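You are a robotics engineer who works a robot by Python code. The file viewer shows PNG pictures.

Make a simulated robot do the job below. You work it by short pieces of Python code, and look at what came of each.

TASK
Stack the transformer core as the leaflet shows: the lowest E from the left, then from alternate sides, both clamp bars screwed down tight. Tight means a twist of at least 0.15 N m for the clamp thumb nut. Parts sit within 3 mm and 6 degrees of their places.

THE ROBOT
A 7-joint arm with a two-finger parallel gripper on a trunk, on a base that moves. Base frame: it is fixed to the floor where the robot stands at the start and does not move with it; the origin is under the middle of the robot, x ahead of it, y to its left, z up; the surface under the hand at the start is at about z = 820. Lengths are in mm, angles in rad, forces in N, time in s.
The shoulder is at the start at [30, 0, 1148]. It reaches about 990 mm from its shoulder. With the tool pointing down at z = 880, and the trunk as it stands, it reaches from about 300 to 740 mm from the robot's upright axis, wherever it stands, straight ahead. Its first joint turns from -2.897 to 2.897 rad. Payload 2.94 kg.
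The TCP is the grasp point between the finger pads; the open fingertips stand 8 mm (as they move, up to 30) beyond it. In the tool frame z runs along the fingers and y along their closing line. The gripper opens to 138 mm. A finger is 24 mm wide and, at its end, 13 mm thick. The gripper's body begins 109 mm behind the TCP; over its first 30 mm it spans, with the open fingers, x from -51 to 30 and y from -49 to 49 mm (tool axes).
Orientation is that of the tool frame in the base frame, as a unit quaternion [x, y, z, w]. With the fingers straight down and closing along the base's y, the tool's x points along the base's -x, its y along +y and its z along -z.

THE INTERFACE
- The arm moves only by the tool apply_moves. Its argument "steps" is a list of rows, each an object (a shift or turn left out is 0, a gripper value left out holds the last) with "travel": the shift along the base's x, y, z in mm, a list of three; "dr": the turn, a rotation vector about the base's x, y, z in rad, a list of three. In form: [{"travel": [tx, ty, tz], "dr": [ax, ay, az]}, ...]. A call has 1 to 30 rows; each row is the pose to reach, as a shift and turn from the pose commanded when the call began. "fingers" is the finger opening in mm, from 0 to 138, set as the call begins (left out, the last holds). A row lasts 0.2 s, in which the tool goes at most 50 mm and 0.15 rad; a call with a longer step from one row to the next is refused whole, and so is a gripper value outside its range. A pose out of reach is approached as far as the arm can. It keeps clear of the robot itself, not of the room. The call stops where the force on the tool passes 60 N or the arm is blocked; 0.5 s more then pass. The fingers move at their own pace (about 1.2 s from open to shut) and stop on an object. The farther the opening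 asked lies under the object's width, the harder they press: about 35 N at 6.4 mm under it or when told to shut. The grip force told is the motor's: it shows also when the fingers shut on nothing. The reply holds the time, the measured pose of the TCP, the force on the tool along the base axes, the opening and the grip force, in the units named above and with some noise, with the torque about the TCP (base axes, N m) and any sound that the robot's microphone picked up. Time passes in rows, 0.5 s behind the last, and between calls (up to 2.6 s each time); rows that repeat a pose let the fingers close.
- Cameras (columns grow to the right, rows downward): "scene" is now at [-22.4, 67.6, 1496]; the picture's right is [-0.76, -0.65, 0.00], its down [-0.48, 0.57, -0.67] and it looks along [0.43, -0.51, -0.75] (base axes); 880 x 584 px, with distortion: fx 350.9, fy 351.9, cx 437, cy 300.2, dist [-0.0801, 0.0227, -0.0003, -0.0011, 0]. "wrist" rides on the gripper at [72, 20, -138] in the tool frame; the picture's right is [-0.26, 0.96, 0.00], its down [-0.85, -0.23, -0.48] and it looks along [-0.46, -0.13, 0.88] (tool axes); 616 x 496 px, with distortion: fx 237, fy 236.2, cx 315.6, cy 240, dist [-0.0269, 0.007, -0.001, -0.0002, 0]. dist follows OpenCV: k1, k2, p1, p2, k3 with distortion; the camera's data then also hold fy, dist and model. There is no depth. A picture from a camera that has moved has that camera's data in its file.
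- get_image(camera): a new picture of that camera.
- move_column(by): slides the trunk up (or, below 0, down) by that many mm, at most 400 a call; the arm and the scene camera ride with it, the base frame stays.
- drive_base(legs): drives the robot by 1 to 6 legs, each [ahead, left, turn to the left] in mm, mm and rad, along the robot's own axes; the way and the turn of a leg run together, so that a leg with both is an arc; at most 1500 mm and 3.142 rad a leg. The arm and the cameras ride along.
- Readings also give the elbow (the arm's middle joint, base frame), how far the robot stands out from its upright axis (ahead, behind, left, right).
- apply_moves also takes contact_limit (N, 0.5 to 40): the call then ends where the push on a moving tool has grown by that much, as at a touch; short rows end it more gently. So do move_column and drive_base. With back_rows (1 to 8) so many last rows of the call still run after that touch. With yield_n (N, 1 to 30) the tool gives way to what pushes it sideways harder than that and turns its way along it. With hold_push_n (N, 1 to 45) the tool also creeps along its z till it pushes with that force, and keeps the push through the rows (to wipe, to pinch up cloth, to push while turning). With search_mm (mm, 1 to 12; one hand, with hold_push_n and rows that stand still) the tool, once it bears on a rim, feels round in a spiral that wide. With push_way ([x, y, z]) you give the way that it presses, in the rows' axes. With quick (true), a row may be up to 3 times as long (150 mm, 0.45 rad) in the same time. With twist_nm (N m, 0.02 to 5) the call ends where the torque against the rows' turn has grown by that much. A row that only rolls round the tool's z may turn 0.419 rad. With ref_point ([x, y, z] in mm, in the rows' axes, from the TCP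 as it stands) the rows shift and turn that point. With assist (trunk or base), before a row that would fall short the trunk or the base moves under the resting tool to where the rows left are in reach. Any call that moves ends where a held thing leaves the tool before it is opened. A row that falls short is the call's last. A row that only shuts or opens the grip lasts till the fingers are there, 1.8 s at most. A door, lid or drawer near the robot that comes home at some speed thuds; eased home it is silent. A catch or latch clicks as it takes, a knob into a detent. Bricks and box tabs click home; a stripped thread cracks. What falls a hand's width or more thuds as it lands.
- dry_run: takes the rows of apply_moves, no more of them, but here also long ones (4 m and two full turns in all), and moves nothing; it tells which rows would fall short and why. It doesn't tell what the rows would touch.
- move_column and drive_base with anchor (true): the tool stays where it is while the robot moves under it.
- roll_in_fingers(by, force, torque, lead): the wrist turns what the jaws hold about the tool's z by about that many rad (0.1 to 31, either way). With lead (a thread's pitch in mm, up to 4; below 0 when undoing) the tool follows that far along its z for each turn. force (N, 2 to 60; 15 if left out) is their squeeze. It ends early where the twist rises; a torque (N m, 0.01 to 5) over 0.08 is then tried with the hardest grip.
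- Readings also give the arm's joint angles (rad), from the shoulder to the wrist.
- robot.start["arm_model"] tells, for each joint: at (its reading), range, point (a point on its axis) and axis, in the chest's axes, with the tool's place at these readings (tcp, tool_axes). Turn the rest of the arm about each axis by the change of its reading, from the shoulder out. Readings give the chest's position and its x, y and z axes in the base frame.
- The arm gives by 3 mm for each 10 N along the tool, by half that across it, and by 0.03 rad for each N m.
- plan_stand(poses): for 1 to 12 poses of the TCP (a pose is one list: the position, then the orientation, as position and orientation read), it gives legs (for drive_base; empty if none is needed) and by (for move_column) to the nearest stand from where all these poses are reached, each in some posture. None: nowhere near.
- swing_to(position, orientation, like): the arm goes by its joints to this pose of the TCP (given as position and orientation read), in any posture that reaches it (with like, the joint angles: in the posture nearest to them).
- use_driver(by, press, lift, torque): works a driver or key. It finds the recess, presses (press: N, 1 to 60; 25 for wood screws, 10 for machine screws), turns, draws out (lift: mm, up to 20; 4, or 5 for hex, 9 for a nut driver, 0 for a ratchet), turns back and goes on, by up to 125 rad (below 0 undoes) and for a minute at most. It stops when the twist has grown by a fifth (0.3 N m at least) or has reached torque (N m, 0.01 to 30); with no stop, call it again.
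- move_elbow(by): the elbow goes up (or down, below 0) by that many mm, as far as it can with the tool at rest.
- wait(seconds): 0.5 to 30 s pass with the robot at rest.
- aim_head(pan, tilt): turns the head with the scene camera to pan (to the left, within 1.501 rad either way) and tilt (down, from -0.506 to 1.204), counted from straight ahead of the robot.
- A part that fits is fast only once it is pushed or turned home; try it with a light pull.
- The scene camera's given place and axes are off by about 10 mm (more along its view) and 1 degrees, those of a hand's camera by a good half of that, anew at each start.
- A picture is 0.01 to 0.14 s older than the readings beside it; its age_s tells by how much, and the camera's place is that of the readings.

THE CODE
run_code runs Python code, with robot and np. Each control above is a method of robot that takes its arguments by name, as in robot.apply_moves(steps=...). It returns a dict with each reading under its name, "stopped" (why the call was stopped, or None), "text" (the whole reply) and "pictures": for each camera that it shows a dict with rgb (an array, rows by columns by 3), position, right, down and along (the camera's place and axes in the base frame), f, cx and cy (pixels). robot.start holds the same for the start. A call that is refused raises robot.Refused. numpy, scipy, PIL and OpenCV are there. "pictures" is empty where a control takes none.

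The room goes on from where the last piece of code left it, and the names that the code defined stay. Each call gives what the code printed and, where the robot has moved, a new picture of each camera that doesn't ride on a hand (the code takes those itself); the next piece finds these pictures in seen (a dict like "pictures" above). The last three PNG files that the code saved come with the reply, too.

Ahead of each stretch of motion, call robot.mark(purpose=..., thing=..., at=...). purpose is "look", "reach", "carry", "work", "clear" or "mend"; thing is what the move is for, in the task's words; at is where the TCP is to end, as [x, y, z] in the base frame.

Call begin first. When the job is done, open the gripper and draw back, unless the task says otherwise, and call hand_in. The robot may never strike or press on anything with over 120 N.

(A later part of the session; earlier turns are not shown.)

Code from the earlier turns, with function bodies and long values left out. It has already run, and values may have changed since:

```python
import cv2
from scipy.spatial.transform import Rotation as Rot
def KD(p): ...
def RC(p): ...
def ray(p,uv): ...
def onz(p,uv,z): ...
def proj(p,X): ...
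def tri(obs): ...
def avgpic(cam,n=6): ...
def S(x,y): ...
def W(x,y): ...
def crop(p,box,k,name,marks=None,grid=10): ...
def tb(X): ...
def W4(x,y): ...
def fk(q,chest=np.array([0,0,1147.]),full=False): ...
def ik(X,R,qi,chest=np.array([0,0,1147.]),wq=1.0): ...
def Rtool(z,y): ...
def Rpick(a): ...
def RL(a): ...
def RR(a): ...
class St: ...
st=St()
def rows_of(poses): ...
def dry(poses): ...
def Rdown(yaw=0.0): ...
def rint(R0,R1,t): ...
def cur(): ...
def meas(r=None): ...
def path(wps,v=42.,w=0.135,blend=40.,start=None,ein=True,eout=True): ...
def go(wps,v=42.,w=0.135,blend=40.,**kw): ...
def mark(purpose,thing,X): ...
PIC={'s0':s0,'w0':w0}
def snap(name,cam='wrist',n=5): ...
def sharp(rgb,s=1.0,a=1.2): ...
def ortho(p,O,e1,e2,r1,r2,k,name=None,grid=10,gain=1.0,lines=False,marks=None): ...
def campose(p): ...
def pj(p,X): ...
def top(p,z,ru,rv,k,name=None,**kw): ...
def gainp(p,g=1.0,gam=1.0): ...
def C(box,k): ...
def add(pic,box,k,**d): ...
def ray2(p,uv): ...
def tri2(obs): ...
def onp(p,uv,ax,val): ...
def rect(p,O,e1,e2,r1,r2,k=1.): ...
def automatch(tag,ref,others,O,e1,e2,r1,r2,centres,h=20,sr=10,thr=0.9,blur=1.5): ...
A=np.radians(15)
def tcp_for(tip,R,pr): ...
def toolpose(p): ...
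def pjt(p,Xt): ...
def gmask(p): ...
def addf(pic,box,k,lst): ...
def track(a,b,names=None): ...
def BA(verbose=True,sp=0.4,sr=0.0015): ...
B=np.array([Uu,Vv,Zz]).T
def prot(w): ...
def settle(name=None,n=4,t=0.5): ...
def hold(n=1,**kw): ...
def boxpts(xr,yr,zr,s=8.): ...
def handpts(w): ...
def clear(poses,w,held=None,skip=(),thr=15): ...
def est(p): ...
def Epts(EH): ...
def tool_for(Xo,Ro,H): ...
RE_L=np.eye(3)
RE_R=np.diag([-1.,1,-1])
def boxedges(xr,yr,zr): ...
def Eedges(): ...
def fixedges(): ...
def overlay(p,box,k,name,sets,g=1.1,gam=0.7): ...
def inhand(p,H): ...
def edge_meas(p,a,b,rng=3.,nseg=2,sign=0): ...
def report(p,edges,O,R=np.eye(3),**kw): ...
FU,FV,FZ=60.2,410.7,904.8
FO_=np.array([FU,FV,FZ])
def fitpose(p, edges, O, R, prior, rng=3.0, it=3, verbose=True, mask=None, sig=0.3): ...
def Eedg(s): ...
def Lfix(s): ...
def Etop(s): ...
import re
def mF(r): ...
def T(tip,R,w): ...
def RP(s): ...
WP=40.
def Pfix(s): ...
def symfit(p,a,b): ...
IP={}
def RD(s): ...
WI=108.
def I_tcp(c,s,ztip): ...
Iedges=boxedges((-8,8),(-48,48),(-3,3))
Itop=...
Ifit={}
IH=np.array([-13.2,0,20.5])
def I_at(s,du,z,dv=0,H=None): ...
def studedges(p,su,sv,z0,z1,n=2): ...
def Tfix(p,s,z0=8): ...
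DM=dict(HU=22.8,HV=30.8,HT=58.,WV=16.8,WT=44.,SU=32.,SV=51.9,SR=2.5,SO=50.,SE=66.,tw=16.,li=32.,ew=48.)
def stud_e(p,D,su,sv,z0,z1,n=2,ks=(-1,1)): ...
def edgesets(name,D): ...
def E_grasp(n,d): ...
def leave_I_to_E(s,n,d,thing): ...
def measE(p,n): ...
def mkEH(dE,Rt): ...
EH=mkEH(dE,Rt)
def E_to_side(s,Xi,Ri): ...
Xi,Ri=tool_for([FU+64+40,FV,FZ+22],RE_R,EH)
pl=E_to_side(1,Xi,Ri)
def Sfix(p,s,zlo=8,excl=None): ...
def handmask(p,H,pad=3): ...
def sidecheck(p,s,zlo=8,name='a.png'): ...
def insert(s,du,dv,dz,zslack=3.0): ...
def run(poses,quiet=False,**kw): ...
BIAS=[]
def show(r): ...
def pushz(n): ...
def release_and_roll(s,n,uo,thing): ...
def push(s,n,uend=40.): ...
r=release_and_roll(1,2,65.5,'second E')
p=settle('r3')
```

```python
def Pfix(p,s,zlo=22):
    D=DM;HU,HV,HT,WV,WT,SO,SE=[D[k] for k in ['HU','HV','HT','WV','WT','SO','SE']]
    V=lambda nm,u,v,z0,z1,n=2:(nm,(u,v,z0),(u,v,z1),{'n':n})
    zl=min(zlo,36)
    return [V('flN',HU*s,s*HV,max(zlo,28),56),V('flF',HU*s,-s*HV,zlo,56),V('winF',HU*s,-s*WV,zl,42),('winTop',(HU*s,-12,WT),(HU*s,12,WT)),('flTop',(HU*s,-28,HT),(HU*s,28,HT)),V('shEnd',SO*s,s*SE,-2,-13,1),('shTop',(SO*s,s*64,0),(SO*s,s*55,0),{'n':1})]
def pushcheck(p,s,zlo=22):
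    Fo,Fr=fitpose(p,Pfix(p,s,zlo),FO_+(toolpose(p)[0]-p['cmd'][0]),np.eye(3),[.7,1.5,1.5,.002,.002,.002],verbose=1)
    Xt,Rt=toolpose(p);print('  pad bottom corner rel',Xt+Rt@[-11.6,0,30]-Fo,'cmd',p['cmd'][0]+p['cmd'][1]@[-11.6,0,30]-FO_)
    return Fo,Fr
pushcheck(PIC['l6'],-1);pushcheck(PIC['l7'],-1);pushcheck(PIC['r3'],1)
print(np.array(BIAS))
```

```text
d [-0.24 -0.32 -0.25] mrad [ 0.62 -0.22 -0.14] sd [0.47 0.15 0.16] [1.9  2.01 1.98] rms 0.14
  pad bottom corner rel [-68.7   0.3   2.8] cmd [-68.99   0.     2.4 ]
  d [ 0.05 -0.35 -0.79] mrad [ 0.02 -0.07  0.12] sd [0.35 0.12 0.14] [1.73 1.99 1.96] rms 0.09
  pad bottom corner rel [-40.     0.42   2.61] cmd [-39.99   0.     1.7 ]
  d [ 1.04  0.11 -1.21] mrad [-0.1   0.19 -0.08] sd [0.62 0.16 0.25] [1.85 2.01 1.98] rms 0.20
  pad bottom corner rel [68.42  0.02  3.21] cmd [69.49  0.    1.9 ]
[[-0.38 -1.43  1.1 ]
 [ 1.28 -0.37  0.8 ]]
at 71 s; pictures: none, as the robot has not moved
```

```python
def nudge(d): st.X=st.X+B@np.array(d,float)
nudge([-0.7,-0.3,1.0])
r=push(1,2)
p=settle('r4');Fo,Fr=pushcheck(p,1)
s=avgpic('scene',4);PIC['sr4']=s
def stackedges(n):
    s=-1 if n%2 else 1;R=RE_L if s<0 else RE_R;z=6*n-3
    return FO_+[40*s,0,z]+Eedges()@R.T
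overlay(p,(200,90,440,290),5,'a.png',[(stackedges(2)-FO_+Fo,(0,255,0))])
overlay(s,(395,275,475,350),14,'b.png',[(stackedges(2),(0,255,0))])
crop(gainp(s,1.0,0.8),(395,275,475,350),14,'c.png')
```

```text
t 72.9 X [130.61 409.71 918.4 ] dX [ 0.42 -0.99  0.1 ] dR [0.001, 0.003, -0.001] F [ 0.32 -0.26  0.1 ] T [-0.02 -0.04  0.03] open 39.9 grip 0.1 
r4 tool [131.17 410.01 917.79] tool-cmd [ 0.98 -0.69 -0.51] rot mrad [ 2.86  3.2  -1.38] read-cmd [ 0.42 -0.99  0.3 ] F [ 1.02  0.14 -0.9 ] T [ 0.   -0.02 -0.01] open 39.9 grip 0.1
  d [-0.14 -0.49 -0.94] mrad [ 1.53 -0.25  0.3 ] sd [0.51 0.18 0.31] [2.61 2.01 2.01] rms 0.76
  pad bottom corner rel [40.1   0.57  2.94] cmd [39.99  0.    1.9 ]
at 73 s; pictures: scene, a.png, b.png, c.png
```

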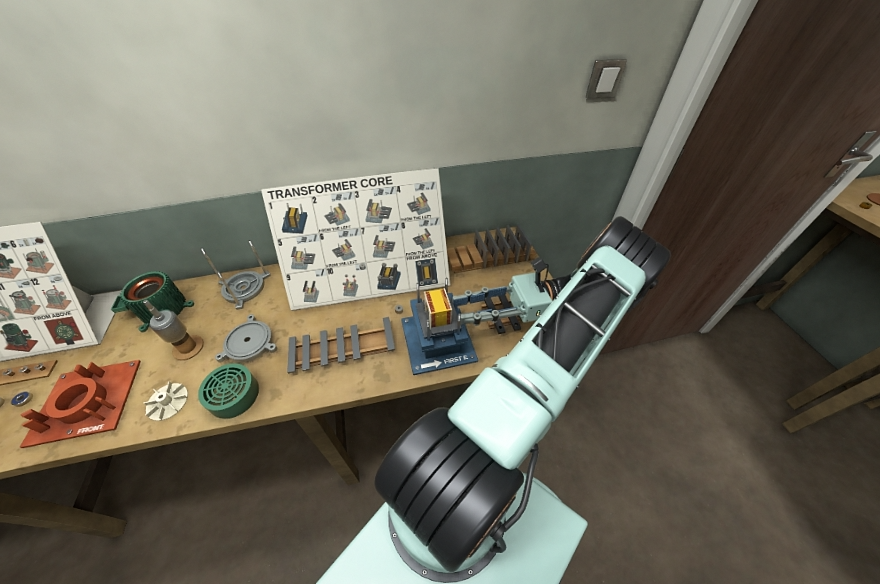

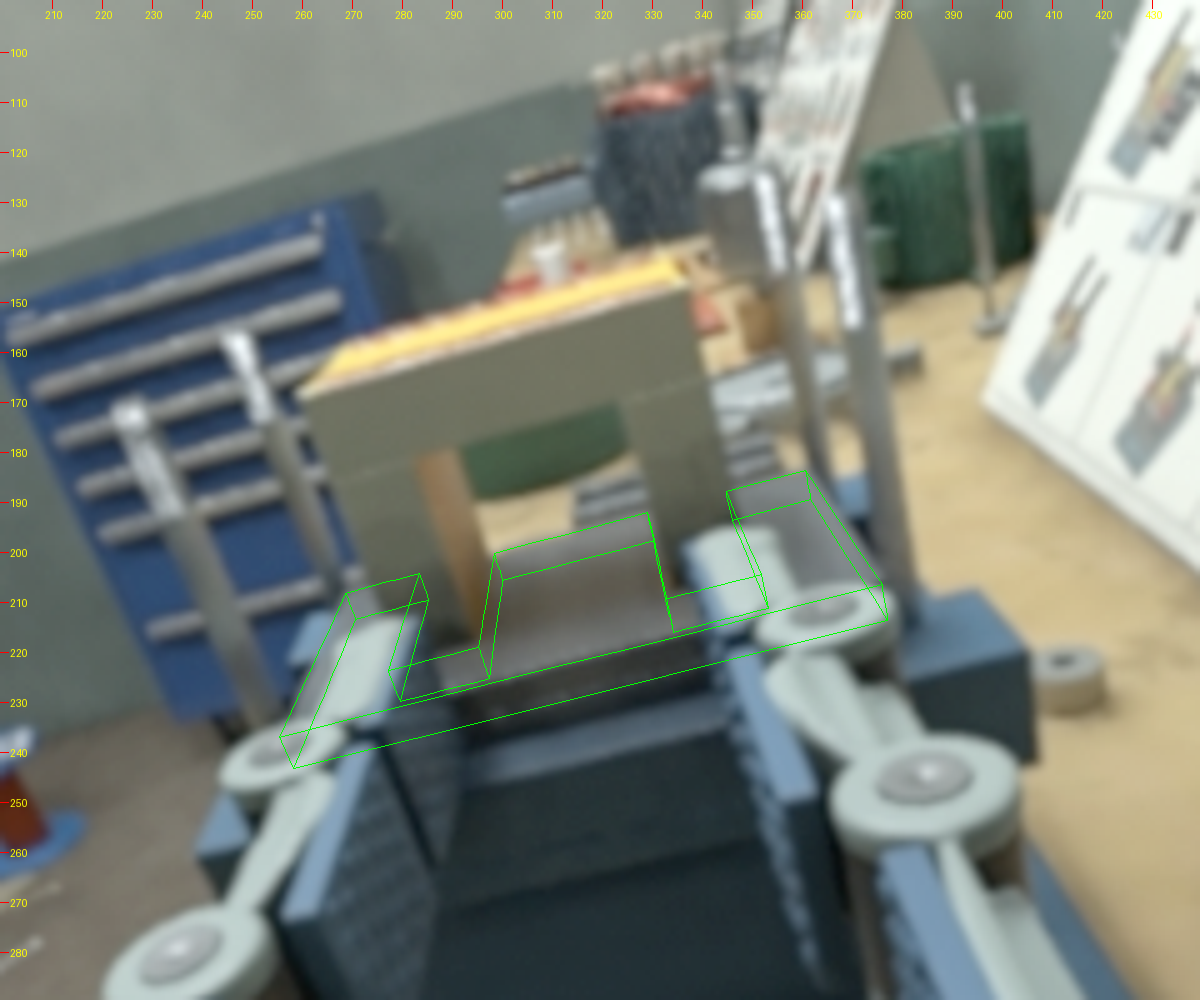

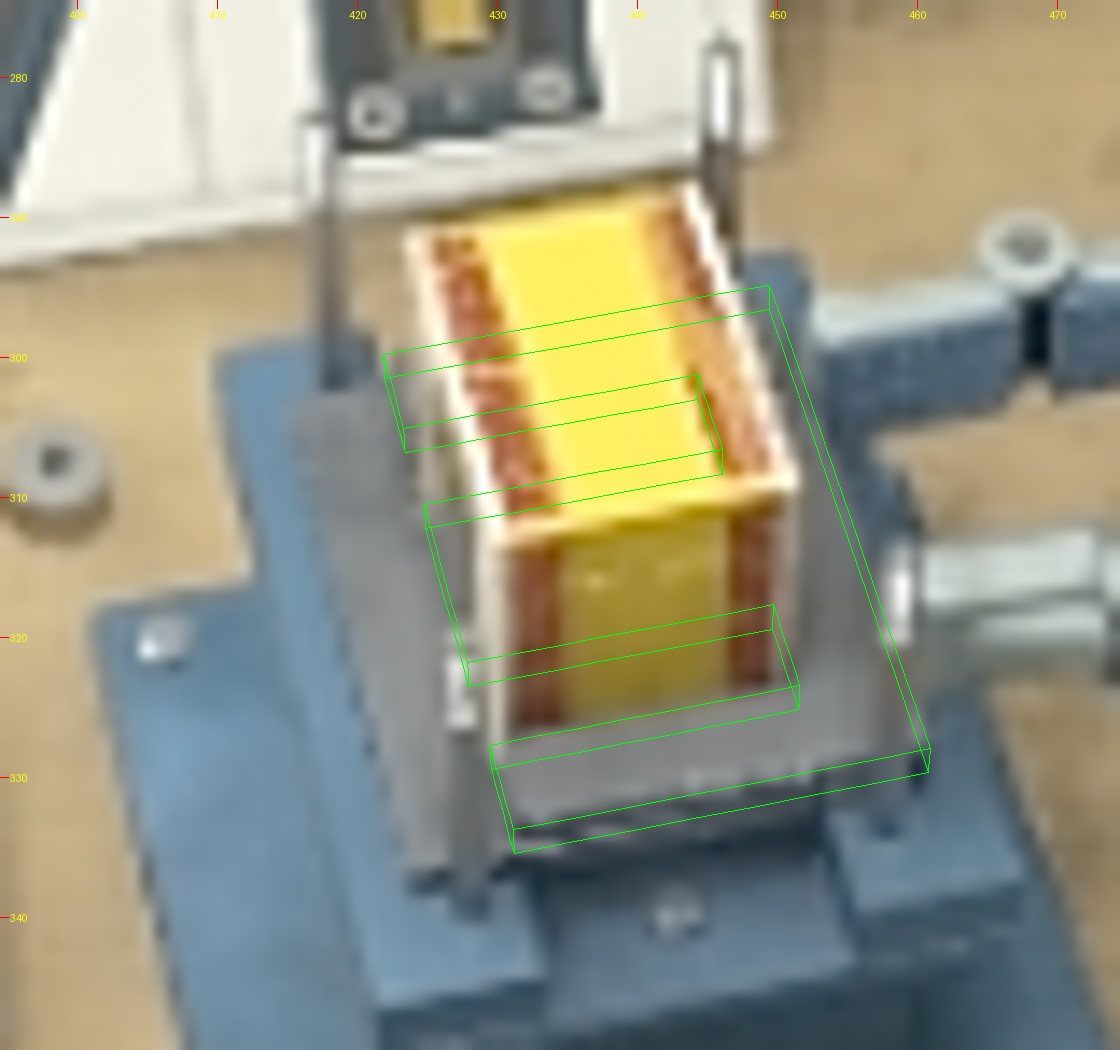

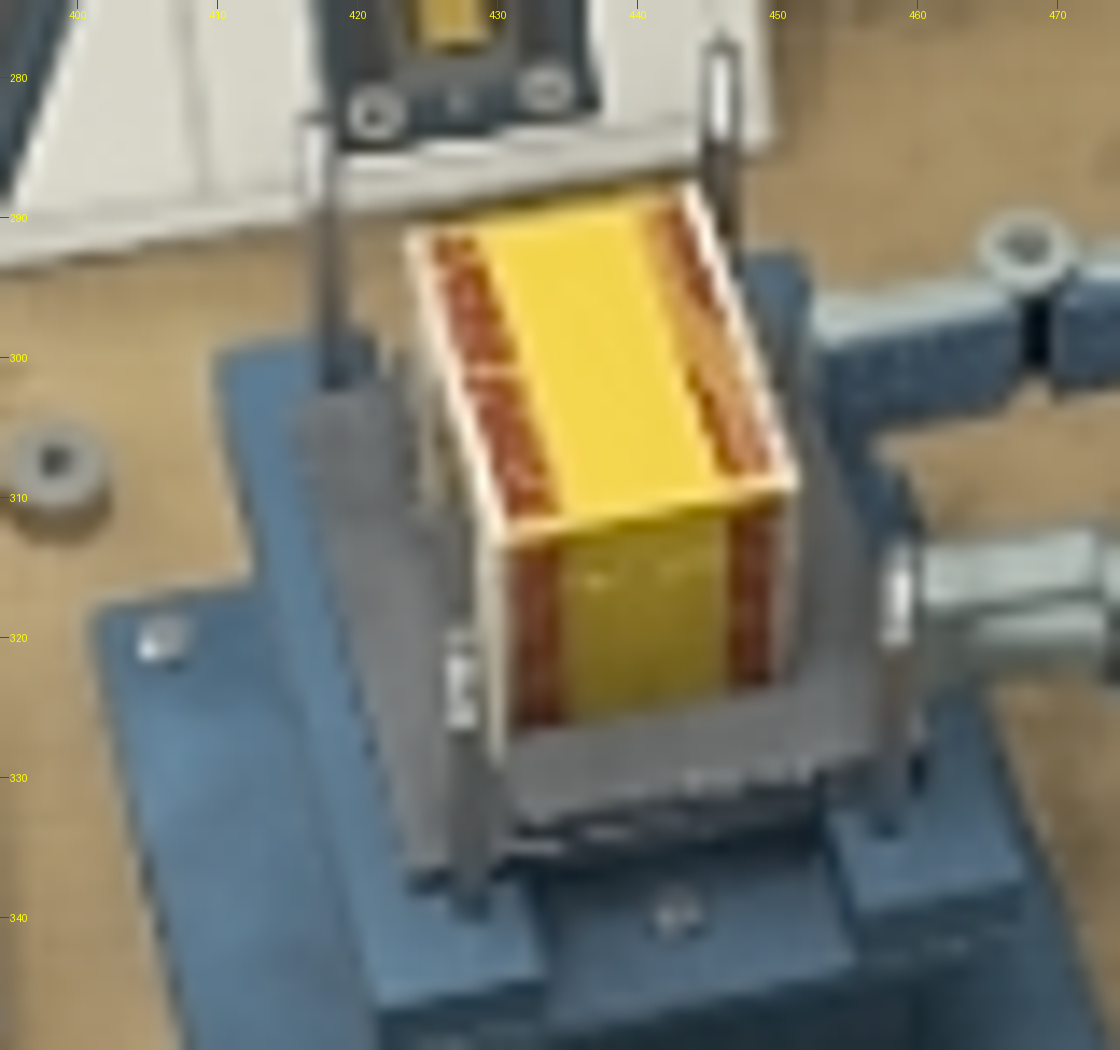

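```python
offi=toolpose(PIC['i1'])[0]-PIC['i1']['cmd'][0]
for k in Ifit: IP[k]=np.r_[(Ifit[k][0]-offi*0.5)[:2],837.8]
for k in (6,7): IP[k]=IP[k]+[-0.6,0,0]
print(IP)
OFFI=14.1
def to_I(s_from,k,thing):
    s=-s_from;X0,R0=cur();Xg=I_tcp(IP[k],s,829.6)
    if s_from>0: wps=[(X0+[20,0,8],R0,10),([175,415,1005],rint(R0,RD(s),0.45),50),([70,420,1040],rint(R0,RD(s),0.9),50),([min(Xg[0]+10,-50),Xg[1],1010],RD(s),50),(Xg+[0,0,24],RD(s))]
    else: wps=[(X0+[-22,0,6],R0,12),([(Xg[0]-70)/2,425,max(945,X0[2]+15)],rint(R0,RD(s),0.55),60),(Xg+[0,0,60],RD(s),25),(Xg+[0,0,24],RD(s))]
    pl=path(wps);clear(pl[1:],WI,thr=15)
    pl+=[(Xg+[0,0,dz],RD(s)) for dz in (13,4,0)]
    mark('reach',thing,Xg)
    return run(pl,fingers=WI)
def measI(p,k,s):
    X,R=fitpose(p,Itop,IP[k]-[0,0,3]+(toolpose(p)[0]-p['cmd'][0]),np.eye(3),[2,2,.5,.002,.002,.02],verbose=1,rng=2.5)
    Xt,Rt=toolpose(p);h=Rt.T@(X-Xt);print('  in hand',h,'yaw mrad',Rot.from_matrix(R@(Rt@RD(s).T).T).as_rotvec()[2]*1e3)
    return h
r=to_I(1,1,'second I bar')
p=settle('i5');print(r['joint angles'])
h=measI(p,1,-1)
crop(gainp(p,1.1,0.7),(170,130,470,350),4,'a.png')
```

```text
{1: array([-50.98, 445.45, 837.8 ]), 2: array([-95.09, 438.16, 837.8 ]), 3: array([-130.06,  439.86,  837.8 ]), 4: array([-164.09,  440.02,  837.8 ]), 5: array([-202.2 ,  439.61,  837.8 ]), 6: array([-243.15,  436.75,  837.8 ]), 7: array([-275.2 ,  438.36,  837.8 ])}
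clear: {} 18 rows
t 78.3 X [-64.44 444.52 851.8 ] dX [ 0.64 -0.93 -1.5 ] dR [-0.001, 0.003, -0.001] F [ 0.24 -0.32  0.1 ] T [ 0.    0.   -0.01] open 108.0 grip 0.1 
i5 tool [-64.04 443.45 852.31] tool-cmd [ 1.04 -2.   -0.99] rot mrad [-0.62  4.22 -1.67] read-cmd [ 0.76 -0.59 -1.1 ] F [-0.04 -0.28  0.  ] T [ 0.01 -0.02 -0.01] open 108.0 grip 0.1
[0.649, 0.614, 0.127, 2.063, -0.15, 0.471, 1.808]
  d [-0.48  1.42 -0.21] mrad [ 0.09 -0.17  0.72] sd [0.24 0.18 0.4 ] [2.   2.   4.03] rms 0.13
  in hand [-13.69   1.46  18.65] yaw mrad 2.3900618463876553
at 79 s; pictures: scene, a.png
```

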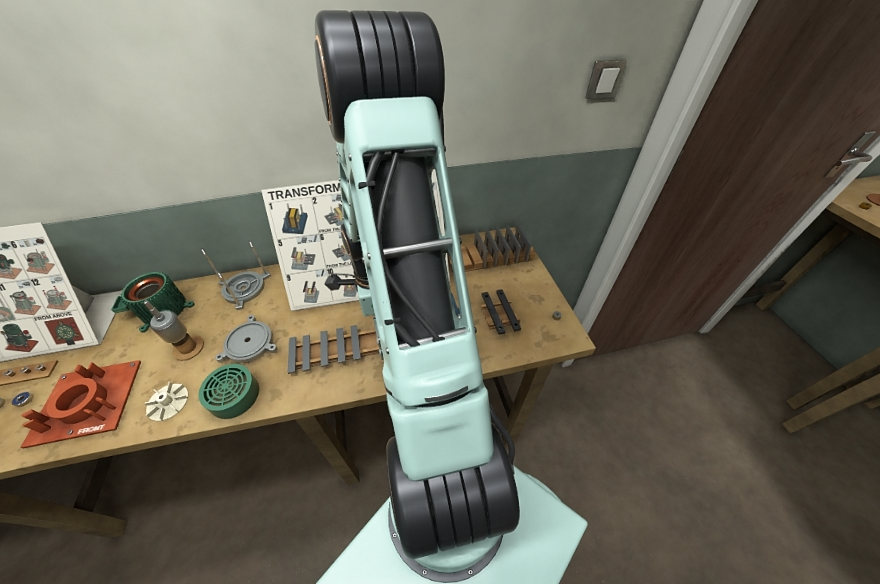

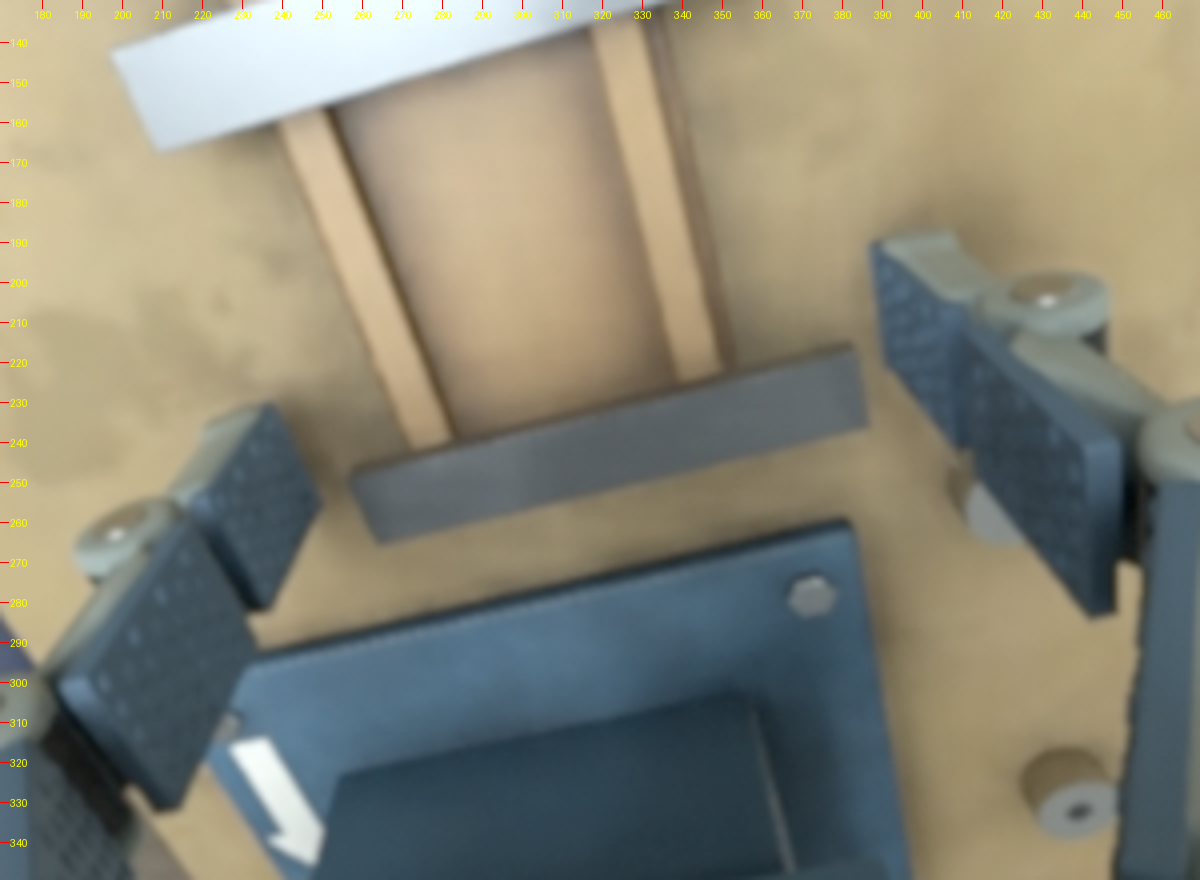

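```python
def carry_I(s,n,thing):
    X0,R0=cur()
    r=hold(1,fingers=89)
    if abs(r['opening']-96)>1.5: print('BAD GRIP');return r
    Xq=I_at(s,14,FZ+6*n-3+6)
    if s>0: wps=[(X0+[0,0,40],R0,20),([max(X0[0]+30,-45),420,1030],R0,50),(np.r_[Xq[0]+4,Xq[1],1040],R0,45),(Xq,R0)]
    else: wps=[(X0+[0,0,40],R0,25),(Xq+[-38,0,14],R0,25),(Xq,R0)]
    pl=path(wps,v=38);clear(pl[1:],96,IH+boxpts((-8,8),(-48,48),(-3,3)),thr=15)
    mark('carry',thing,I_at(s,1.5,FZ+6*n-3))
    return run(pl)
def Tfix(p,s,z0=8):
    D=DM;HU,HV,HT,WV,WT,SO,SE=[D[k] for k in ['HU','HV','HT','WV','WT','SO','SE']]
    V=lambda nm,u,v,z0,z1,n=2:(nm,(u,v,z0),(u,v,z1),{'n':n})
    z0=min(z0,48)
    L=[V('flN',HU*s,-HV,z0,56),V('flF',HU*s,HV,z0,56),('flTop',(22.6*s,-27,58),(22.6*s,27,58),{'n':3}),('flTop2',(-HU*s,-20,HT),(-HU*s,20,HT)),('shL',(-SO*s,-s*63,0),(-SO*s,-s*56,0),{'n':1,'w':.5})]
    return L+stud_e(p,D,-s,-s,min(z0+2,40),46 if z0<36 else 60)+stud_e(p,D,-s,s,max(24,min(z0+2,40)),46 if z0<36 else 60)+stud_e(p,D,s,s,max(22,min(z0+10,40)),46 if z0<36 else 60)
def Icheck(p,s,n,name='a.png'):
    Fo,Fr=fitpose(p,Tfix(p,s,6*n+6),FO_+(toolpose(p)[0]-p['cmd'][0]),np.eye(3),[1.5,1.5,.7,.002,.002,.003],verbose=1)
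    Xt,Rt=toolpose(p)
    Xi_,Ri_=fitpose(p,Itop,Xt+Rt@IH,Rt@RD(s).T,[1,1,.3,.002,.002,.01],verbose=1,rng=2)
    rel=Fr.T@(Xi_-Fo);print('  I rel',rel,Rot.from_matrix(Fr.T@Ri_).as_rotvec()*1e3,'by cmd',p['cmd'][0]+p['cmd'][1]@IH-FO_)
    overlay(p,(190,170,450,380),4.5,name,[(Xi_+Iedges@Ri_.T,(0,255,0)),(Fo+(fixedges()-FO_)@Fr.T,(255,0,0))])
    return rel
IH=np.array([-13.4,0,18.0])
r=carry_I(-1,2,'second I bar')
p=settle('i6');rel=Icheck(p,-1,2)
```

```text
t 79.9 X [-63.96 445.38 853.2 ] dX [ 1.12 -0.07 -0.1 ] dR [-0.001, 0.003, -0.001] F [-0.16  0.03  0.17] T [0.02 0.03 0.  ] open 95.9 grip 34.3 
clear: {'shelf': (12.8, 4, 'hand'), 'Irest': (12.2, 0, 'hand'), 'stud-1-1': (3.3, 4, 'held'), 'stud-1+1': (3.5, 4, 'held')} 5 rows
t 81.6 X [  1.85 409.49 937.9 ] dX [ 1.05 -1.21  0.1 ] dR [-0.002, 0.001, -0.001] F [-0.32  0.26 -0.5 ] T [-0.03  0.   -0.02] open 95.9 grip 34.1 
i6 tool [  1.63 410.38 937.68] tool-cmd [ 0.83 -0.32 -0.12] rot mrad [ 1.48  1.24 -0.34] read-cmd [ 0.65 -1.01 -0.1 ] F [-0.12 -0.34 -0.7 ] T [-0.    0.02  0.01] open 95.9 grip 34.1
  d [-0.09 -0.16 -0.16] mrad [ 0.63 -0.01  2.51] sd [0.27 0.16 0.25] [2.06 1.83 2.58] rms 0.36
  d [-0.12 -0.44  0.21] mrad [-0.18 -0.28  4.02] sd [0.21 0.18 0.32] [2.   2.02 4.54] rms 0.23
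  I rel [-46.05  -0.14  15.35] [0.67 0.97 1.17] by cmd [-46.   0.  15.]
at 82 s; pictures: scene, a.png
```

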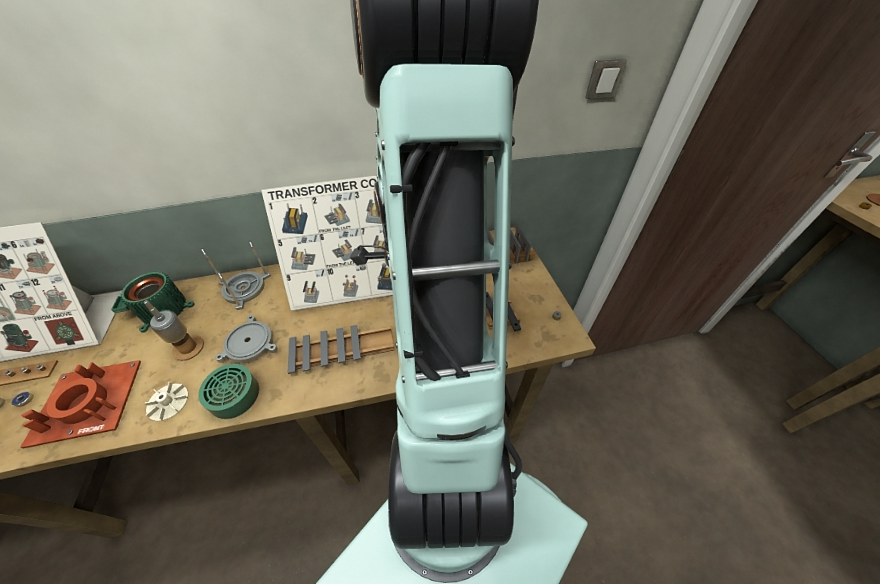

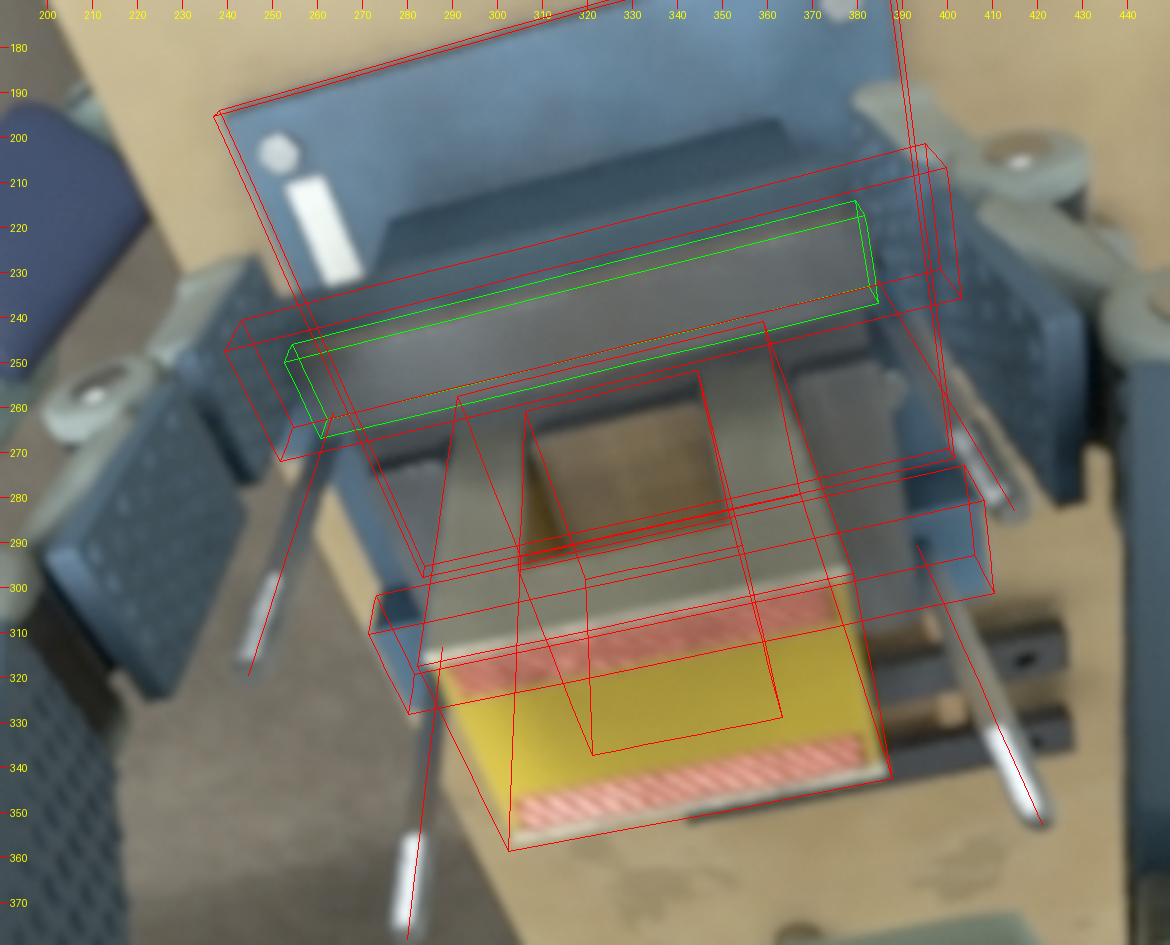

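```python
def place_I(s,n,rel,tcp_u=47.7):
    X0,R0=cur()
    du=abs(rel[0])-(tcp_u+IH[0]);dv=-rel[1];dz=rel[2]-(6*n-3)
    pl=[(X0+[-s*du*a,dv,-(dz-b)],R0) for a,b in [(.12,dz*.6),(.4,2.4),(.72,2),(.93,1.6),(1,1.0),(1,0.1)]]
    return run(pl,contact_limit=4)
r=place_I(-1,2,rel)
p=settle('i7');print(mF(st.last));rel=Icheck(p,-1,2)
```

```text
t 83.8 X [ 11.01 411.14 932.9 ] dX [-0.04  0.3  -0.26] dR [-0.001, 0.003, -0.004] F [-2.62  0.65 -0.2 ] T [ 0.    0.13 -0.18] open 95.9 grip 34.1 STOP stopped in row 6: the force on the tool changed by as much as was asked; the commanded pose now lies on the row's line, as far along as the tool got
i7 tool [ 11.65 411.48 932.1 ] tool-cmd [ 0.6   0.64 -1.06] rot mrad [-1.83  4.74 -6.73] read-cmd [ 0.1   0.28 -0.36] F [-5.02 -0.66  0.2 ] T [-0.01  0.08 -0.24] open 95.9 grip 34.3
[-3.8   0.4  -0.43]
  d [ 0.11 -0.4   1.02] mrad [0.55 0.23 2.3 ] sd [0.27 0.14 0.27] [2.01 1.82 2.28] rms 0.40
  d [ 0.12 -0.05 -0.13] mrad [ 0.12 -0.3   3.01] sd [0.21 0.33 0.32] [2.   2.03 4.68] rms 0.30
  I rel [-35.83   0.45   9.14] [-2.25  4.21 -6.02] by cmd [-35.75   0.14  10.36]
at 84 s; pictures: scene, a.png
```

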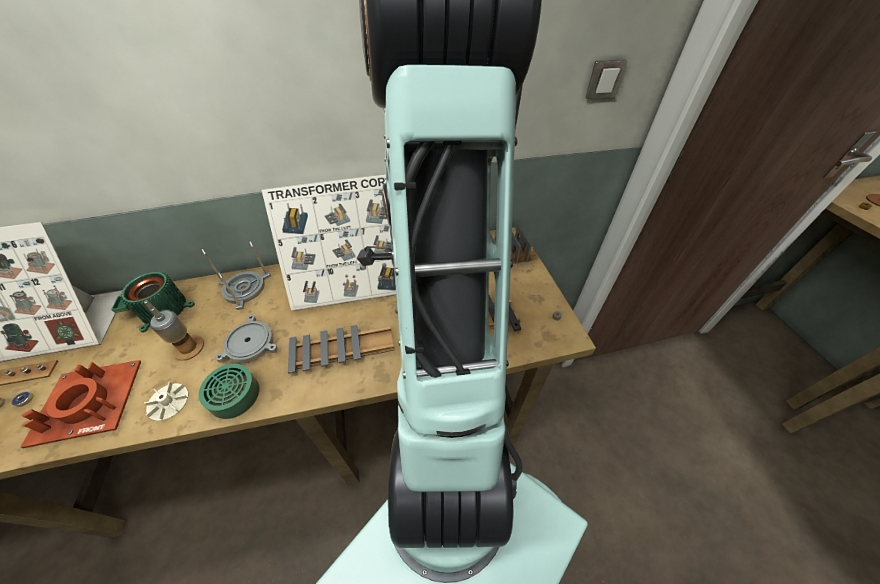

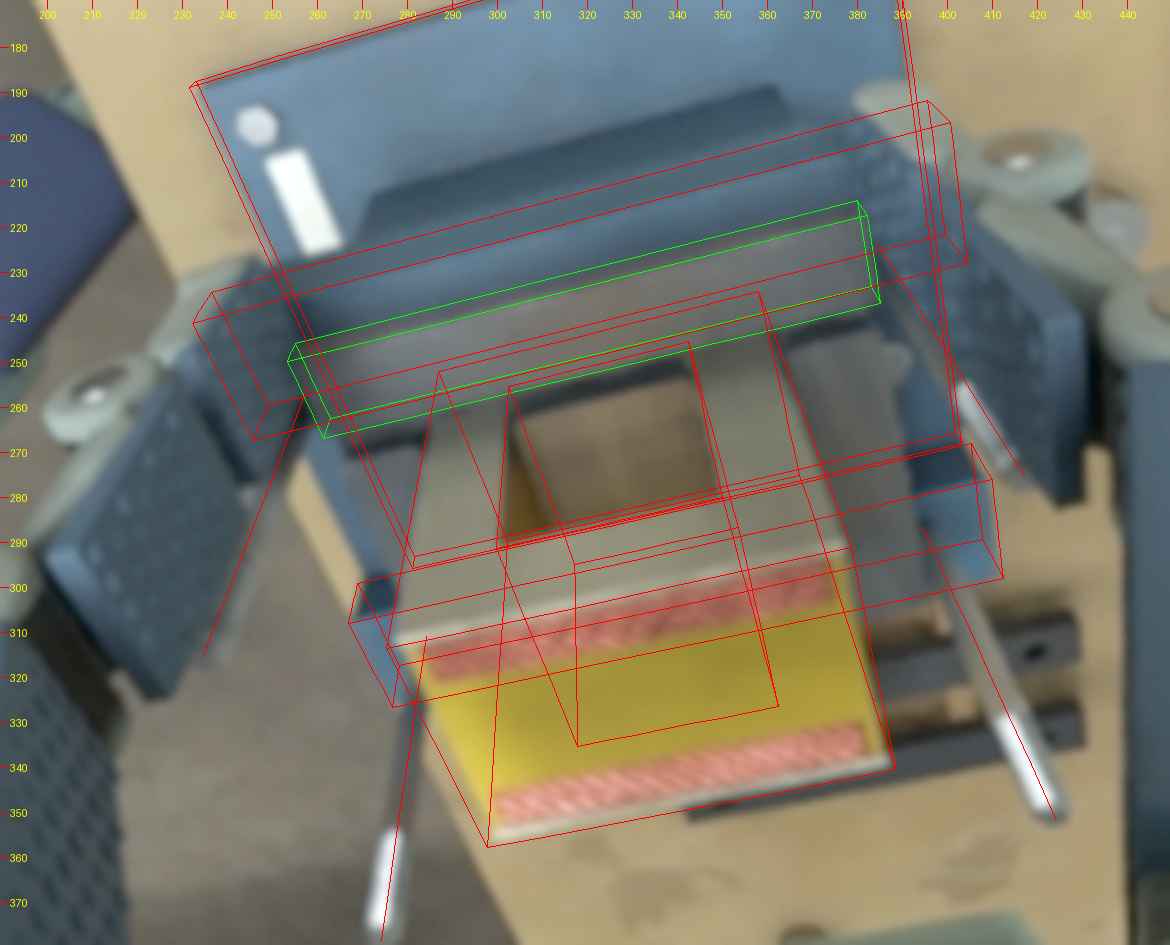

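```python
def leave_I(s):
    X0,R0=cur();X1=X0+[s*16,0,78-(X0[2]-928)*0.8]
    mark('clear','I bar',X1)
    return run([(X0,R0)]+path([(X0+[s*5,0,8],R0,6),(X1,R0)],v=34),fingers=105)
r=leave_I(-1)
p=settle('i8')
Fo,Fr=fitpose(p,Tfix(p,-1,18),FO_+(toolpose(p)[0]-p['cmd'][0]),np.eye(3),[1.5,1.5,.7,.002,.002,.003],verbose=1)
def toporth(p,z,Fo,name,k=9,g=1.3):
    return ortho(gainp(p,g,0.7),Fo+[0,0,z],[1,0,0],[0,1,0],(-60,60),(-62,62),k,name,grid=8)
toporth(p,12,Fo,'a.png');crop(gainp(p,1.3,0.7),(250,170,400,300),8,'b.png')
```

```text
t 86.5 X [  -4.55  409.67 1006.3 ] dX [ 0.4  -1.17 -0.73] dR [-0.001, 0.003, 0.0] F [ 0.2 -0.1  0.4] T [-0.    0.02 -0.04] open 104.9 grip 0.0 
i8 tool [  -3.43  410.6  1005.08] tool-cmd [ 1.52 -0.24 -1.95] rot mrad [-3.01  1.07  0.46] read-cmd [ 0.7  -1.07 -1.23] F [ 0.18  0.76 -0.2 ] T [ 0.01 -0.02 -0.02] open 104.9 grip 0.1
  d [-0.78 -0.37  1.38] mrad [-0.16 -0.74 -0.1 ] sd [0.28 0.14 0.53] [1.97 2.12 2.19] rms 0.29
at 87 s; pictures: scene, a.png, b.png
```

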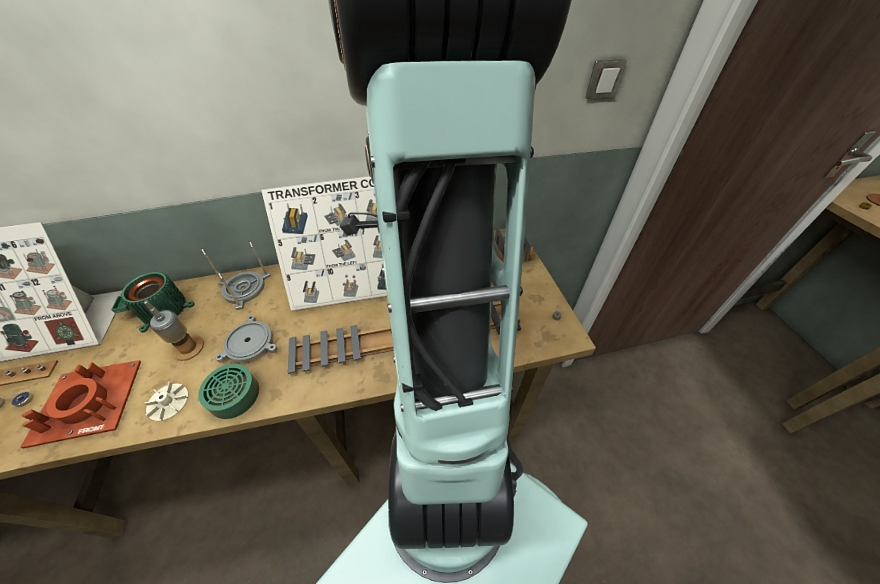

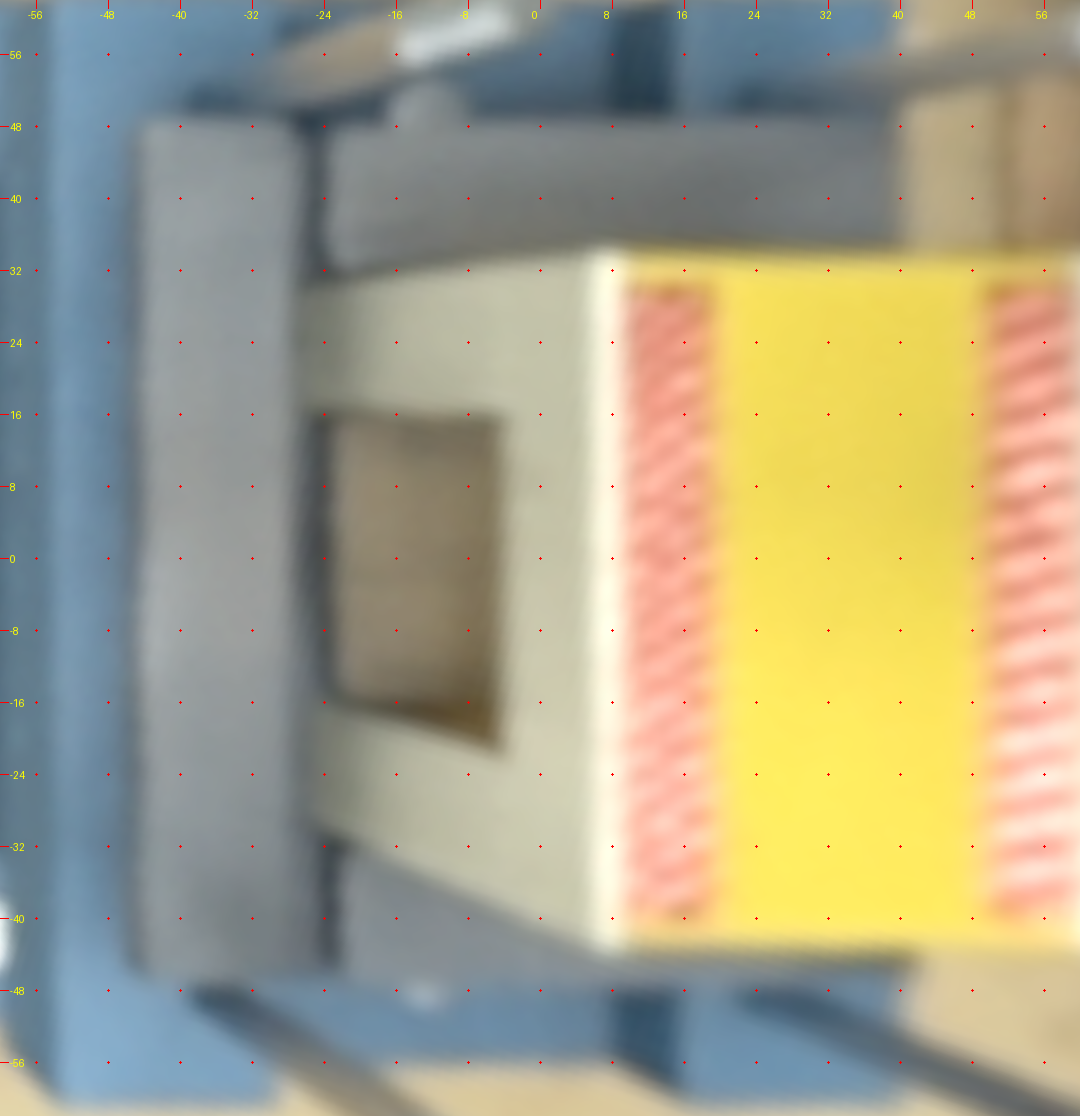

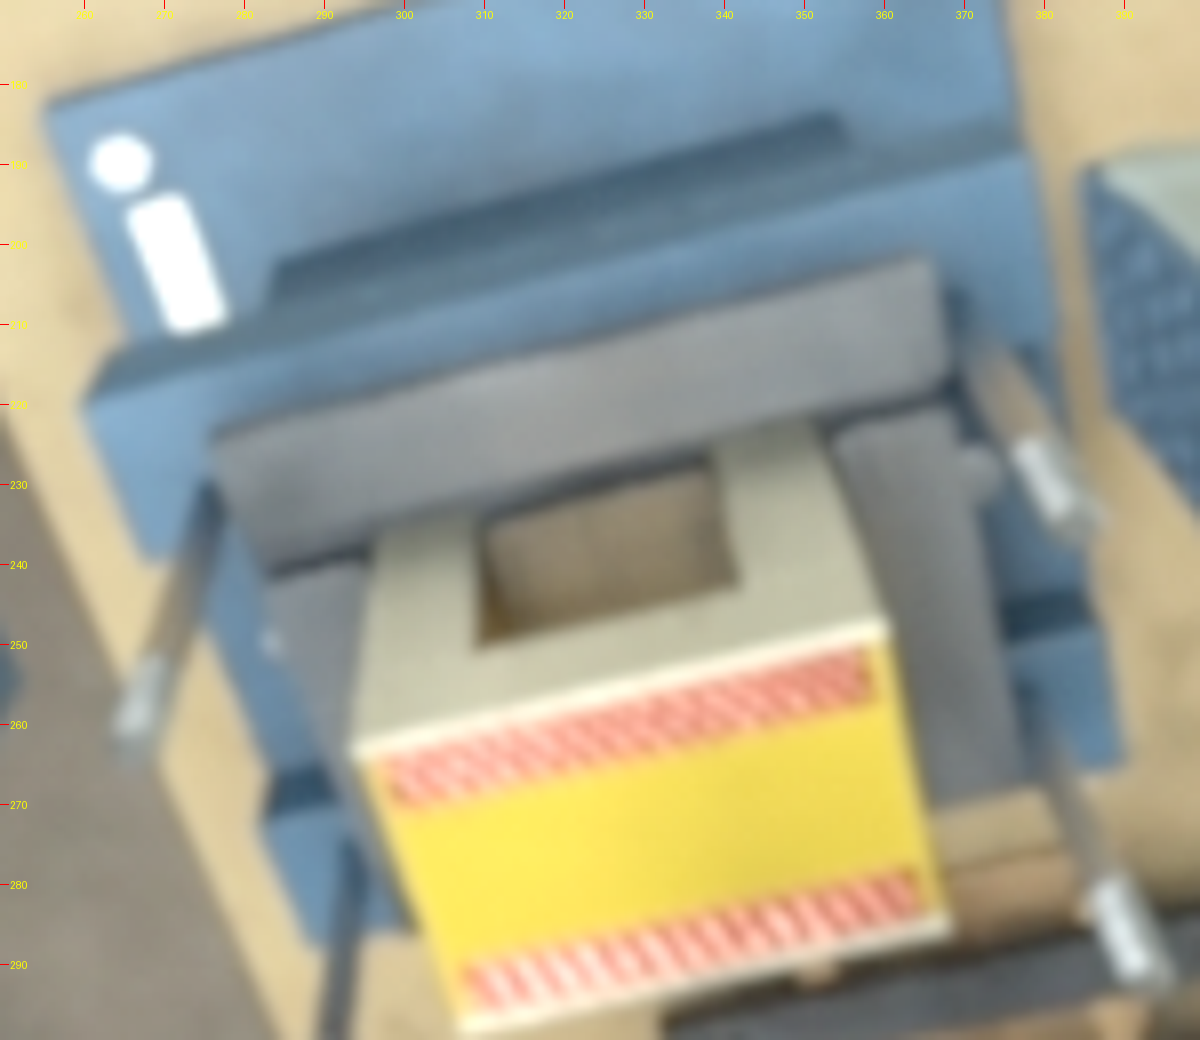

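```python
def to_E(s,n,d,thing):
    X0,R0=cur();Xg=E_grasp(n,d)
    if s>0: wps=[(Xg+[-15,-110,125],rint(R0,Rpick(A),0.8),60),(Xg+[0,-8,55],Rpick(A),25),(Xg+[0,0,22],Rpick(A))]
    else: wps=[([X0[0]+20,415,1040],rint(R0,Rpick(A),0.15),30),([125,465,1045],rint(R0,Rpick(A),0.55),50),(Xg+[-10,-70,105],Rpick(A),50),(Xg+[0,-4,48],Rpick(A),20),(Xg+[0,0,22],Rpick(A))]
    pl=path(wps);clear(pl[:4],105,thr=15);clear(pl,30,thr=15)
    pl+=[(Xg+[0,0,dz],Rpick(A)) for dz in (12,4,0)]
    mark('reach',thing,Xg)
    return run(pl,fingers=17)
nudge([0.6,-0.5,-0.6])
r=to_E(-1,3,10.5,'third E')
p=settle('g3a');print(r['joint angles'])
dE,Rt=measE(p,3);EH=mkEH(dE,Rt);depth=-(Rpick(A)@(np.array([0,0,prot(6)])-EH[0]))[2];print(EH[0],depth)
crop(gainp(p,1.2,0.6),(210,110,430,330),4,'a.png')
```

```text
clear: {} 4 rows
clear: {'rack': (7.1, 16, 'hand')} 17 rows
t 91.4 X [243.89 651.85 904.  ] dX [ 0.99 -1.36 -0.96] dR [0.002, -0.004, -0.003] F [-0.02 -0.14  1.3 ] T [-0.01  0.01  0.01] open 17.2 grip 0.1 
g3a tool [244.31 652.4  903.94] tool-cmd [ 1.41 -0.81 -1.02] rot mrad [ 0.41 -2.92 -0.31] read-cmd [ 0.99 -1.36 -0.86] F [ 0.28 -0.04 -0.4 ] T [-0.01 -0.01  0.  ] open 17.2 grip 0.1
[1.257, 0.948, 0.3, 1.243, -0.194, 0.744, -0.333]
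  d [ 0.45 -0.13 -0.07] mrad [-0.01 -1.9   3.19] sd [0.21 0.55 1.08] [2.   6.08 3.76] rms 0.10
  E-tool [ -0.97   7.77 -15.01]
[-3.61  0.   16.51] 11.445149182483016
at 92 s; pictures: scene, a.png
```

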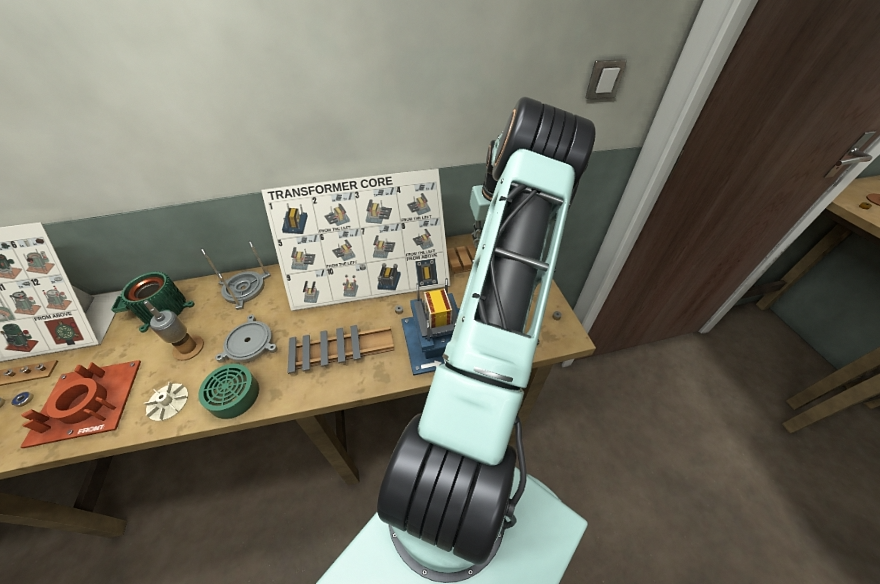

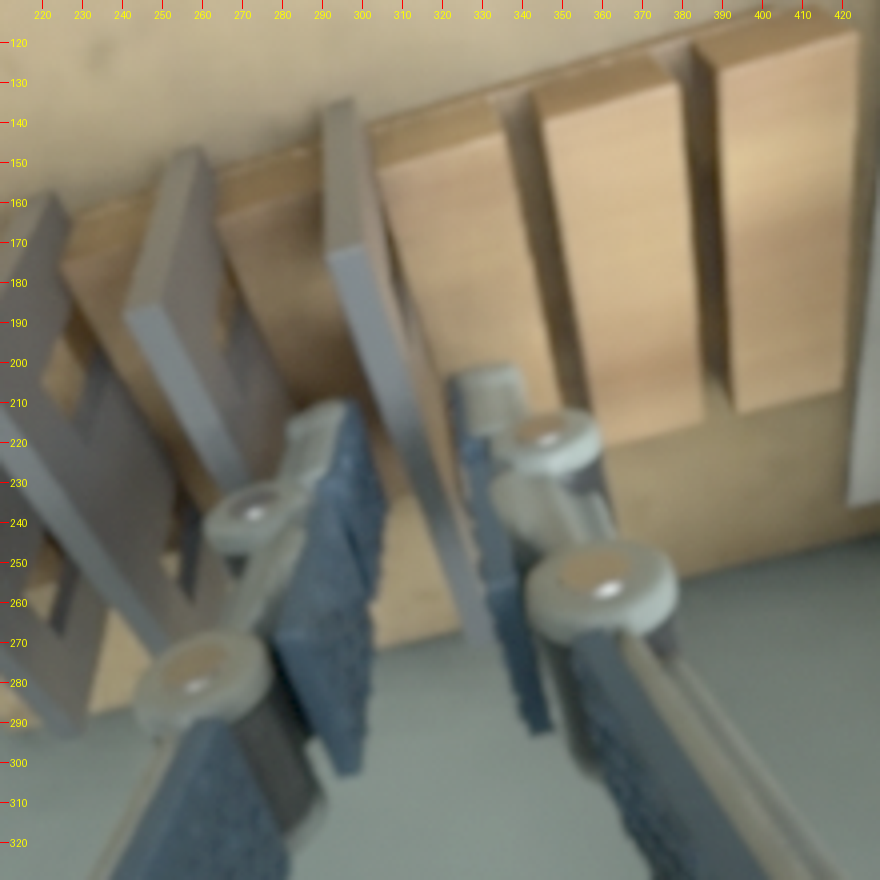

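```python
nudge([0.7,-0.7,-0.6])
X0,R0=cur()
r=run([(X0+[-0.7,0,2.2],R0)])
r=hold(1,fingers=0)
EH=mkEH(dE+[0,0,-2.2],Rt);depth=-(Rpick(A)@(np.array([0,0,prot(6)])-EH[0]))[2];depth=abs(depth);print(depth)
Xi,Ri=tool_for([FU-104,FV,FZ+26],RE_L,EH)
pl=E_to_side(-1,Xi,Ri);clear(pl[3:],6,Epts(EH),thr=20)
mark('carry','third E',Xi+[40,0,-11])
r=run(pl);print(r['joint angles'],r['elbow'])
p=settle('l8');sidecheck(p,-1,14)
```

```text
t 92.5 X [243.77 653.01 906.6 ] dX [0.87 0.5  0.04] dR [0.002, -0.003, 0.001] F [-0.44  0.42 -0.1 ] T [ 0.03 -0.02  0.  ] open 17.2 grip 0.1 
t 93.2 X [243.71 653.09 906.6 ] dX [0.81 0.58 0.04] dR [0.002, -0.003, 0.001] F [-0.13 -0.24 -0.05] T [0.03 0.01 0.01] open 5.8 grip 34.3 
9.245158761496025
clear: {'coil': (17.7, 20, 'held'), 'rack': (0.0, 0, 'held'), 'stud-1-1': (5.3, 20, 'held'), 'stud-1+1': (5.4, 20, 'held')} 21 rows
t 98.4 X [-60.25 405.45 931.7 ] dX [0.76 2.51 0.9 ] dR [0.001, 0.001, -0.001] F [ 0.32 -0.26 -2.5 ] T [-0.    0.09 -0.03] open 5.8 grip 34.5 
[-0.054, 1.129, 0.087, 1.836, -1.11, 1.719, 1.449] [368.7, 17.6, 1269.5]
l8 tool [-60.58 405.42 932.16] tool-cmd [0.44 2.48 1.36] rot mrad [ 2.12  3.17 -0.04] read-cmd [0.82 2.43 1.3 ] F [-0.76  0.18 -2.4 ] T [0.02 0.12 0.02] open 5.8 grip 34.3
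  d [ 1.66 -1.76 -0.41] mrad [-0.86  1.54  0.34] sd [1.36 0.56 0.3 ] [2.19 2.78 2.04] rms 0.30
  d [ 0.   -0.27 -0.15] mrad [-2.75  4.82 -5.85] sd [0.29 0.22 0.24] [4.93 4.27 4.52] rms 0.43
E origin rel [-105.7     1.51   26.06] tip [-41.7    1.11  25.65]  unfitted [-105.66    1.76   26.37] [-41.66   1.76  26.17]
at 99 s; pictures: scene, a.png
```

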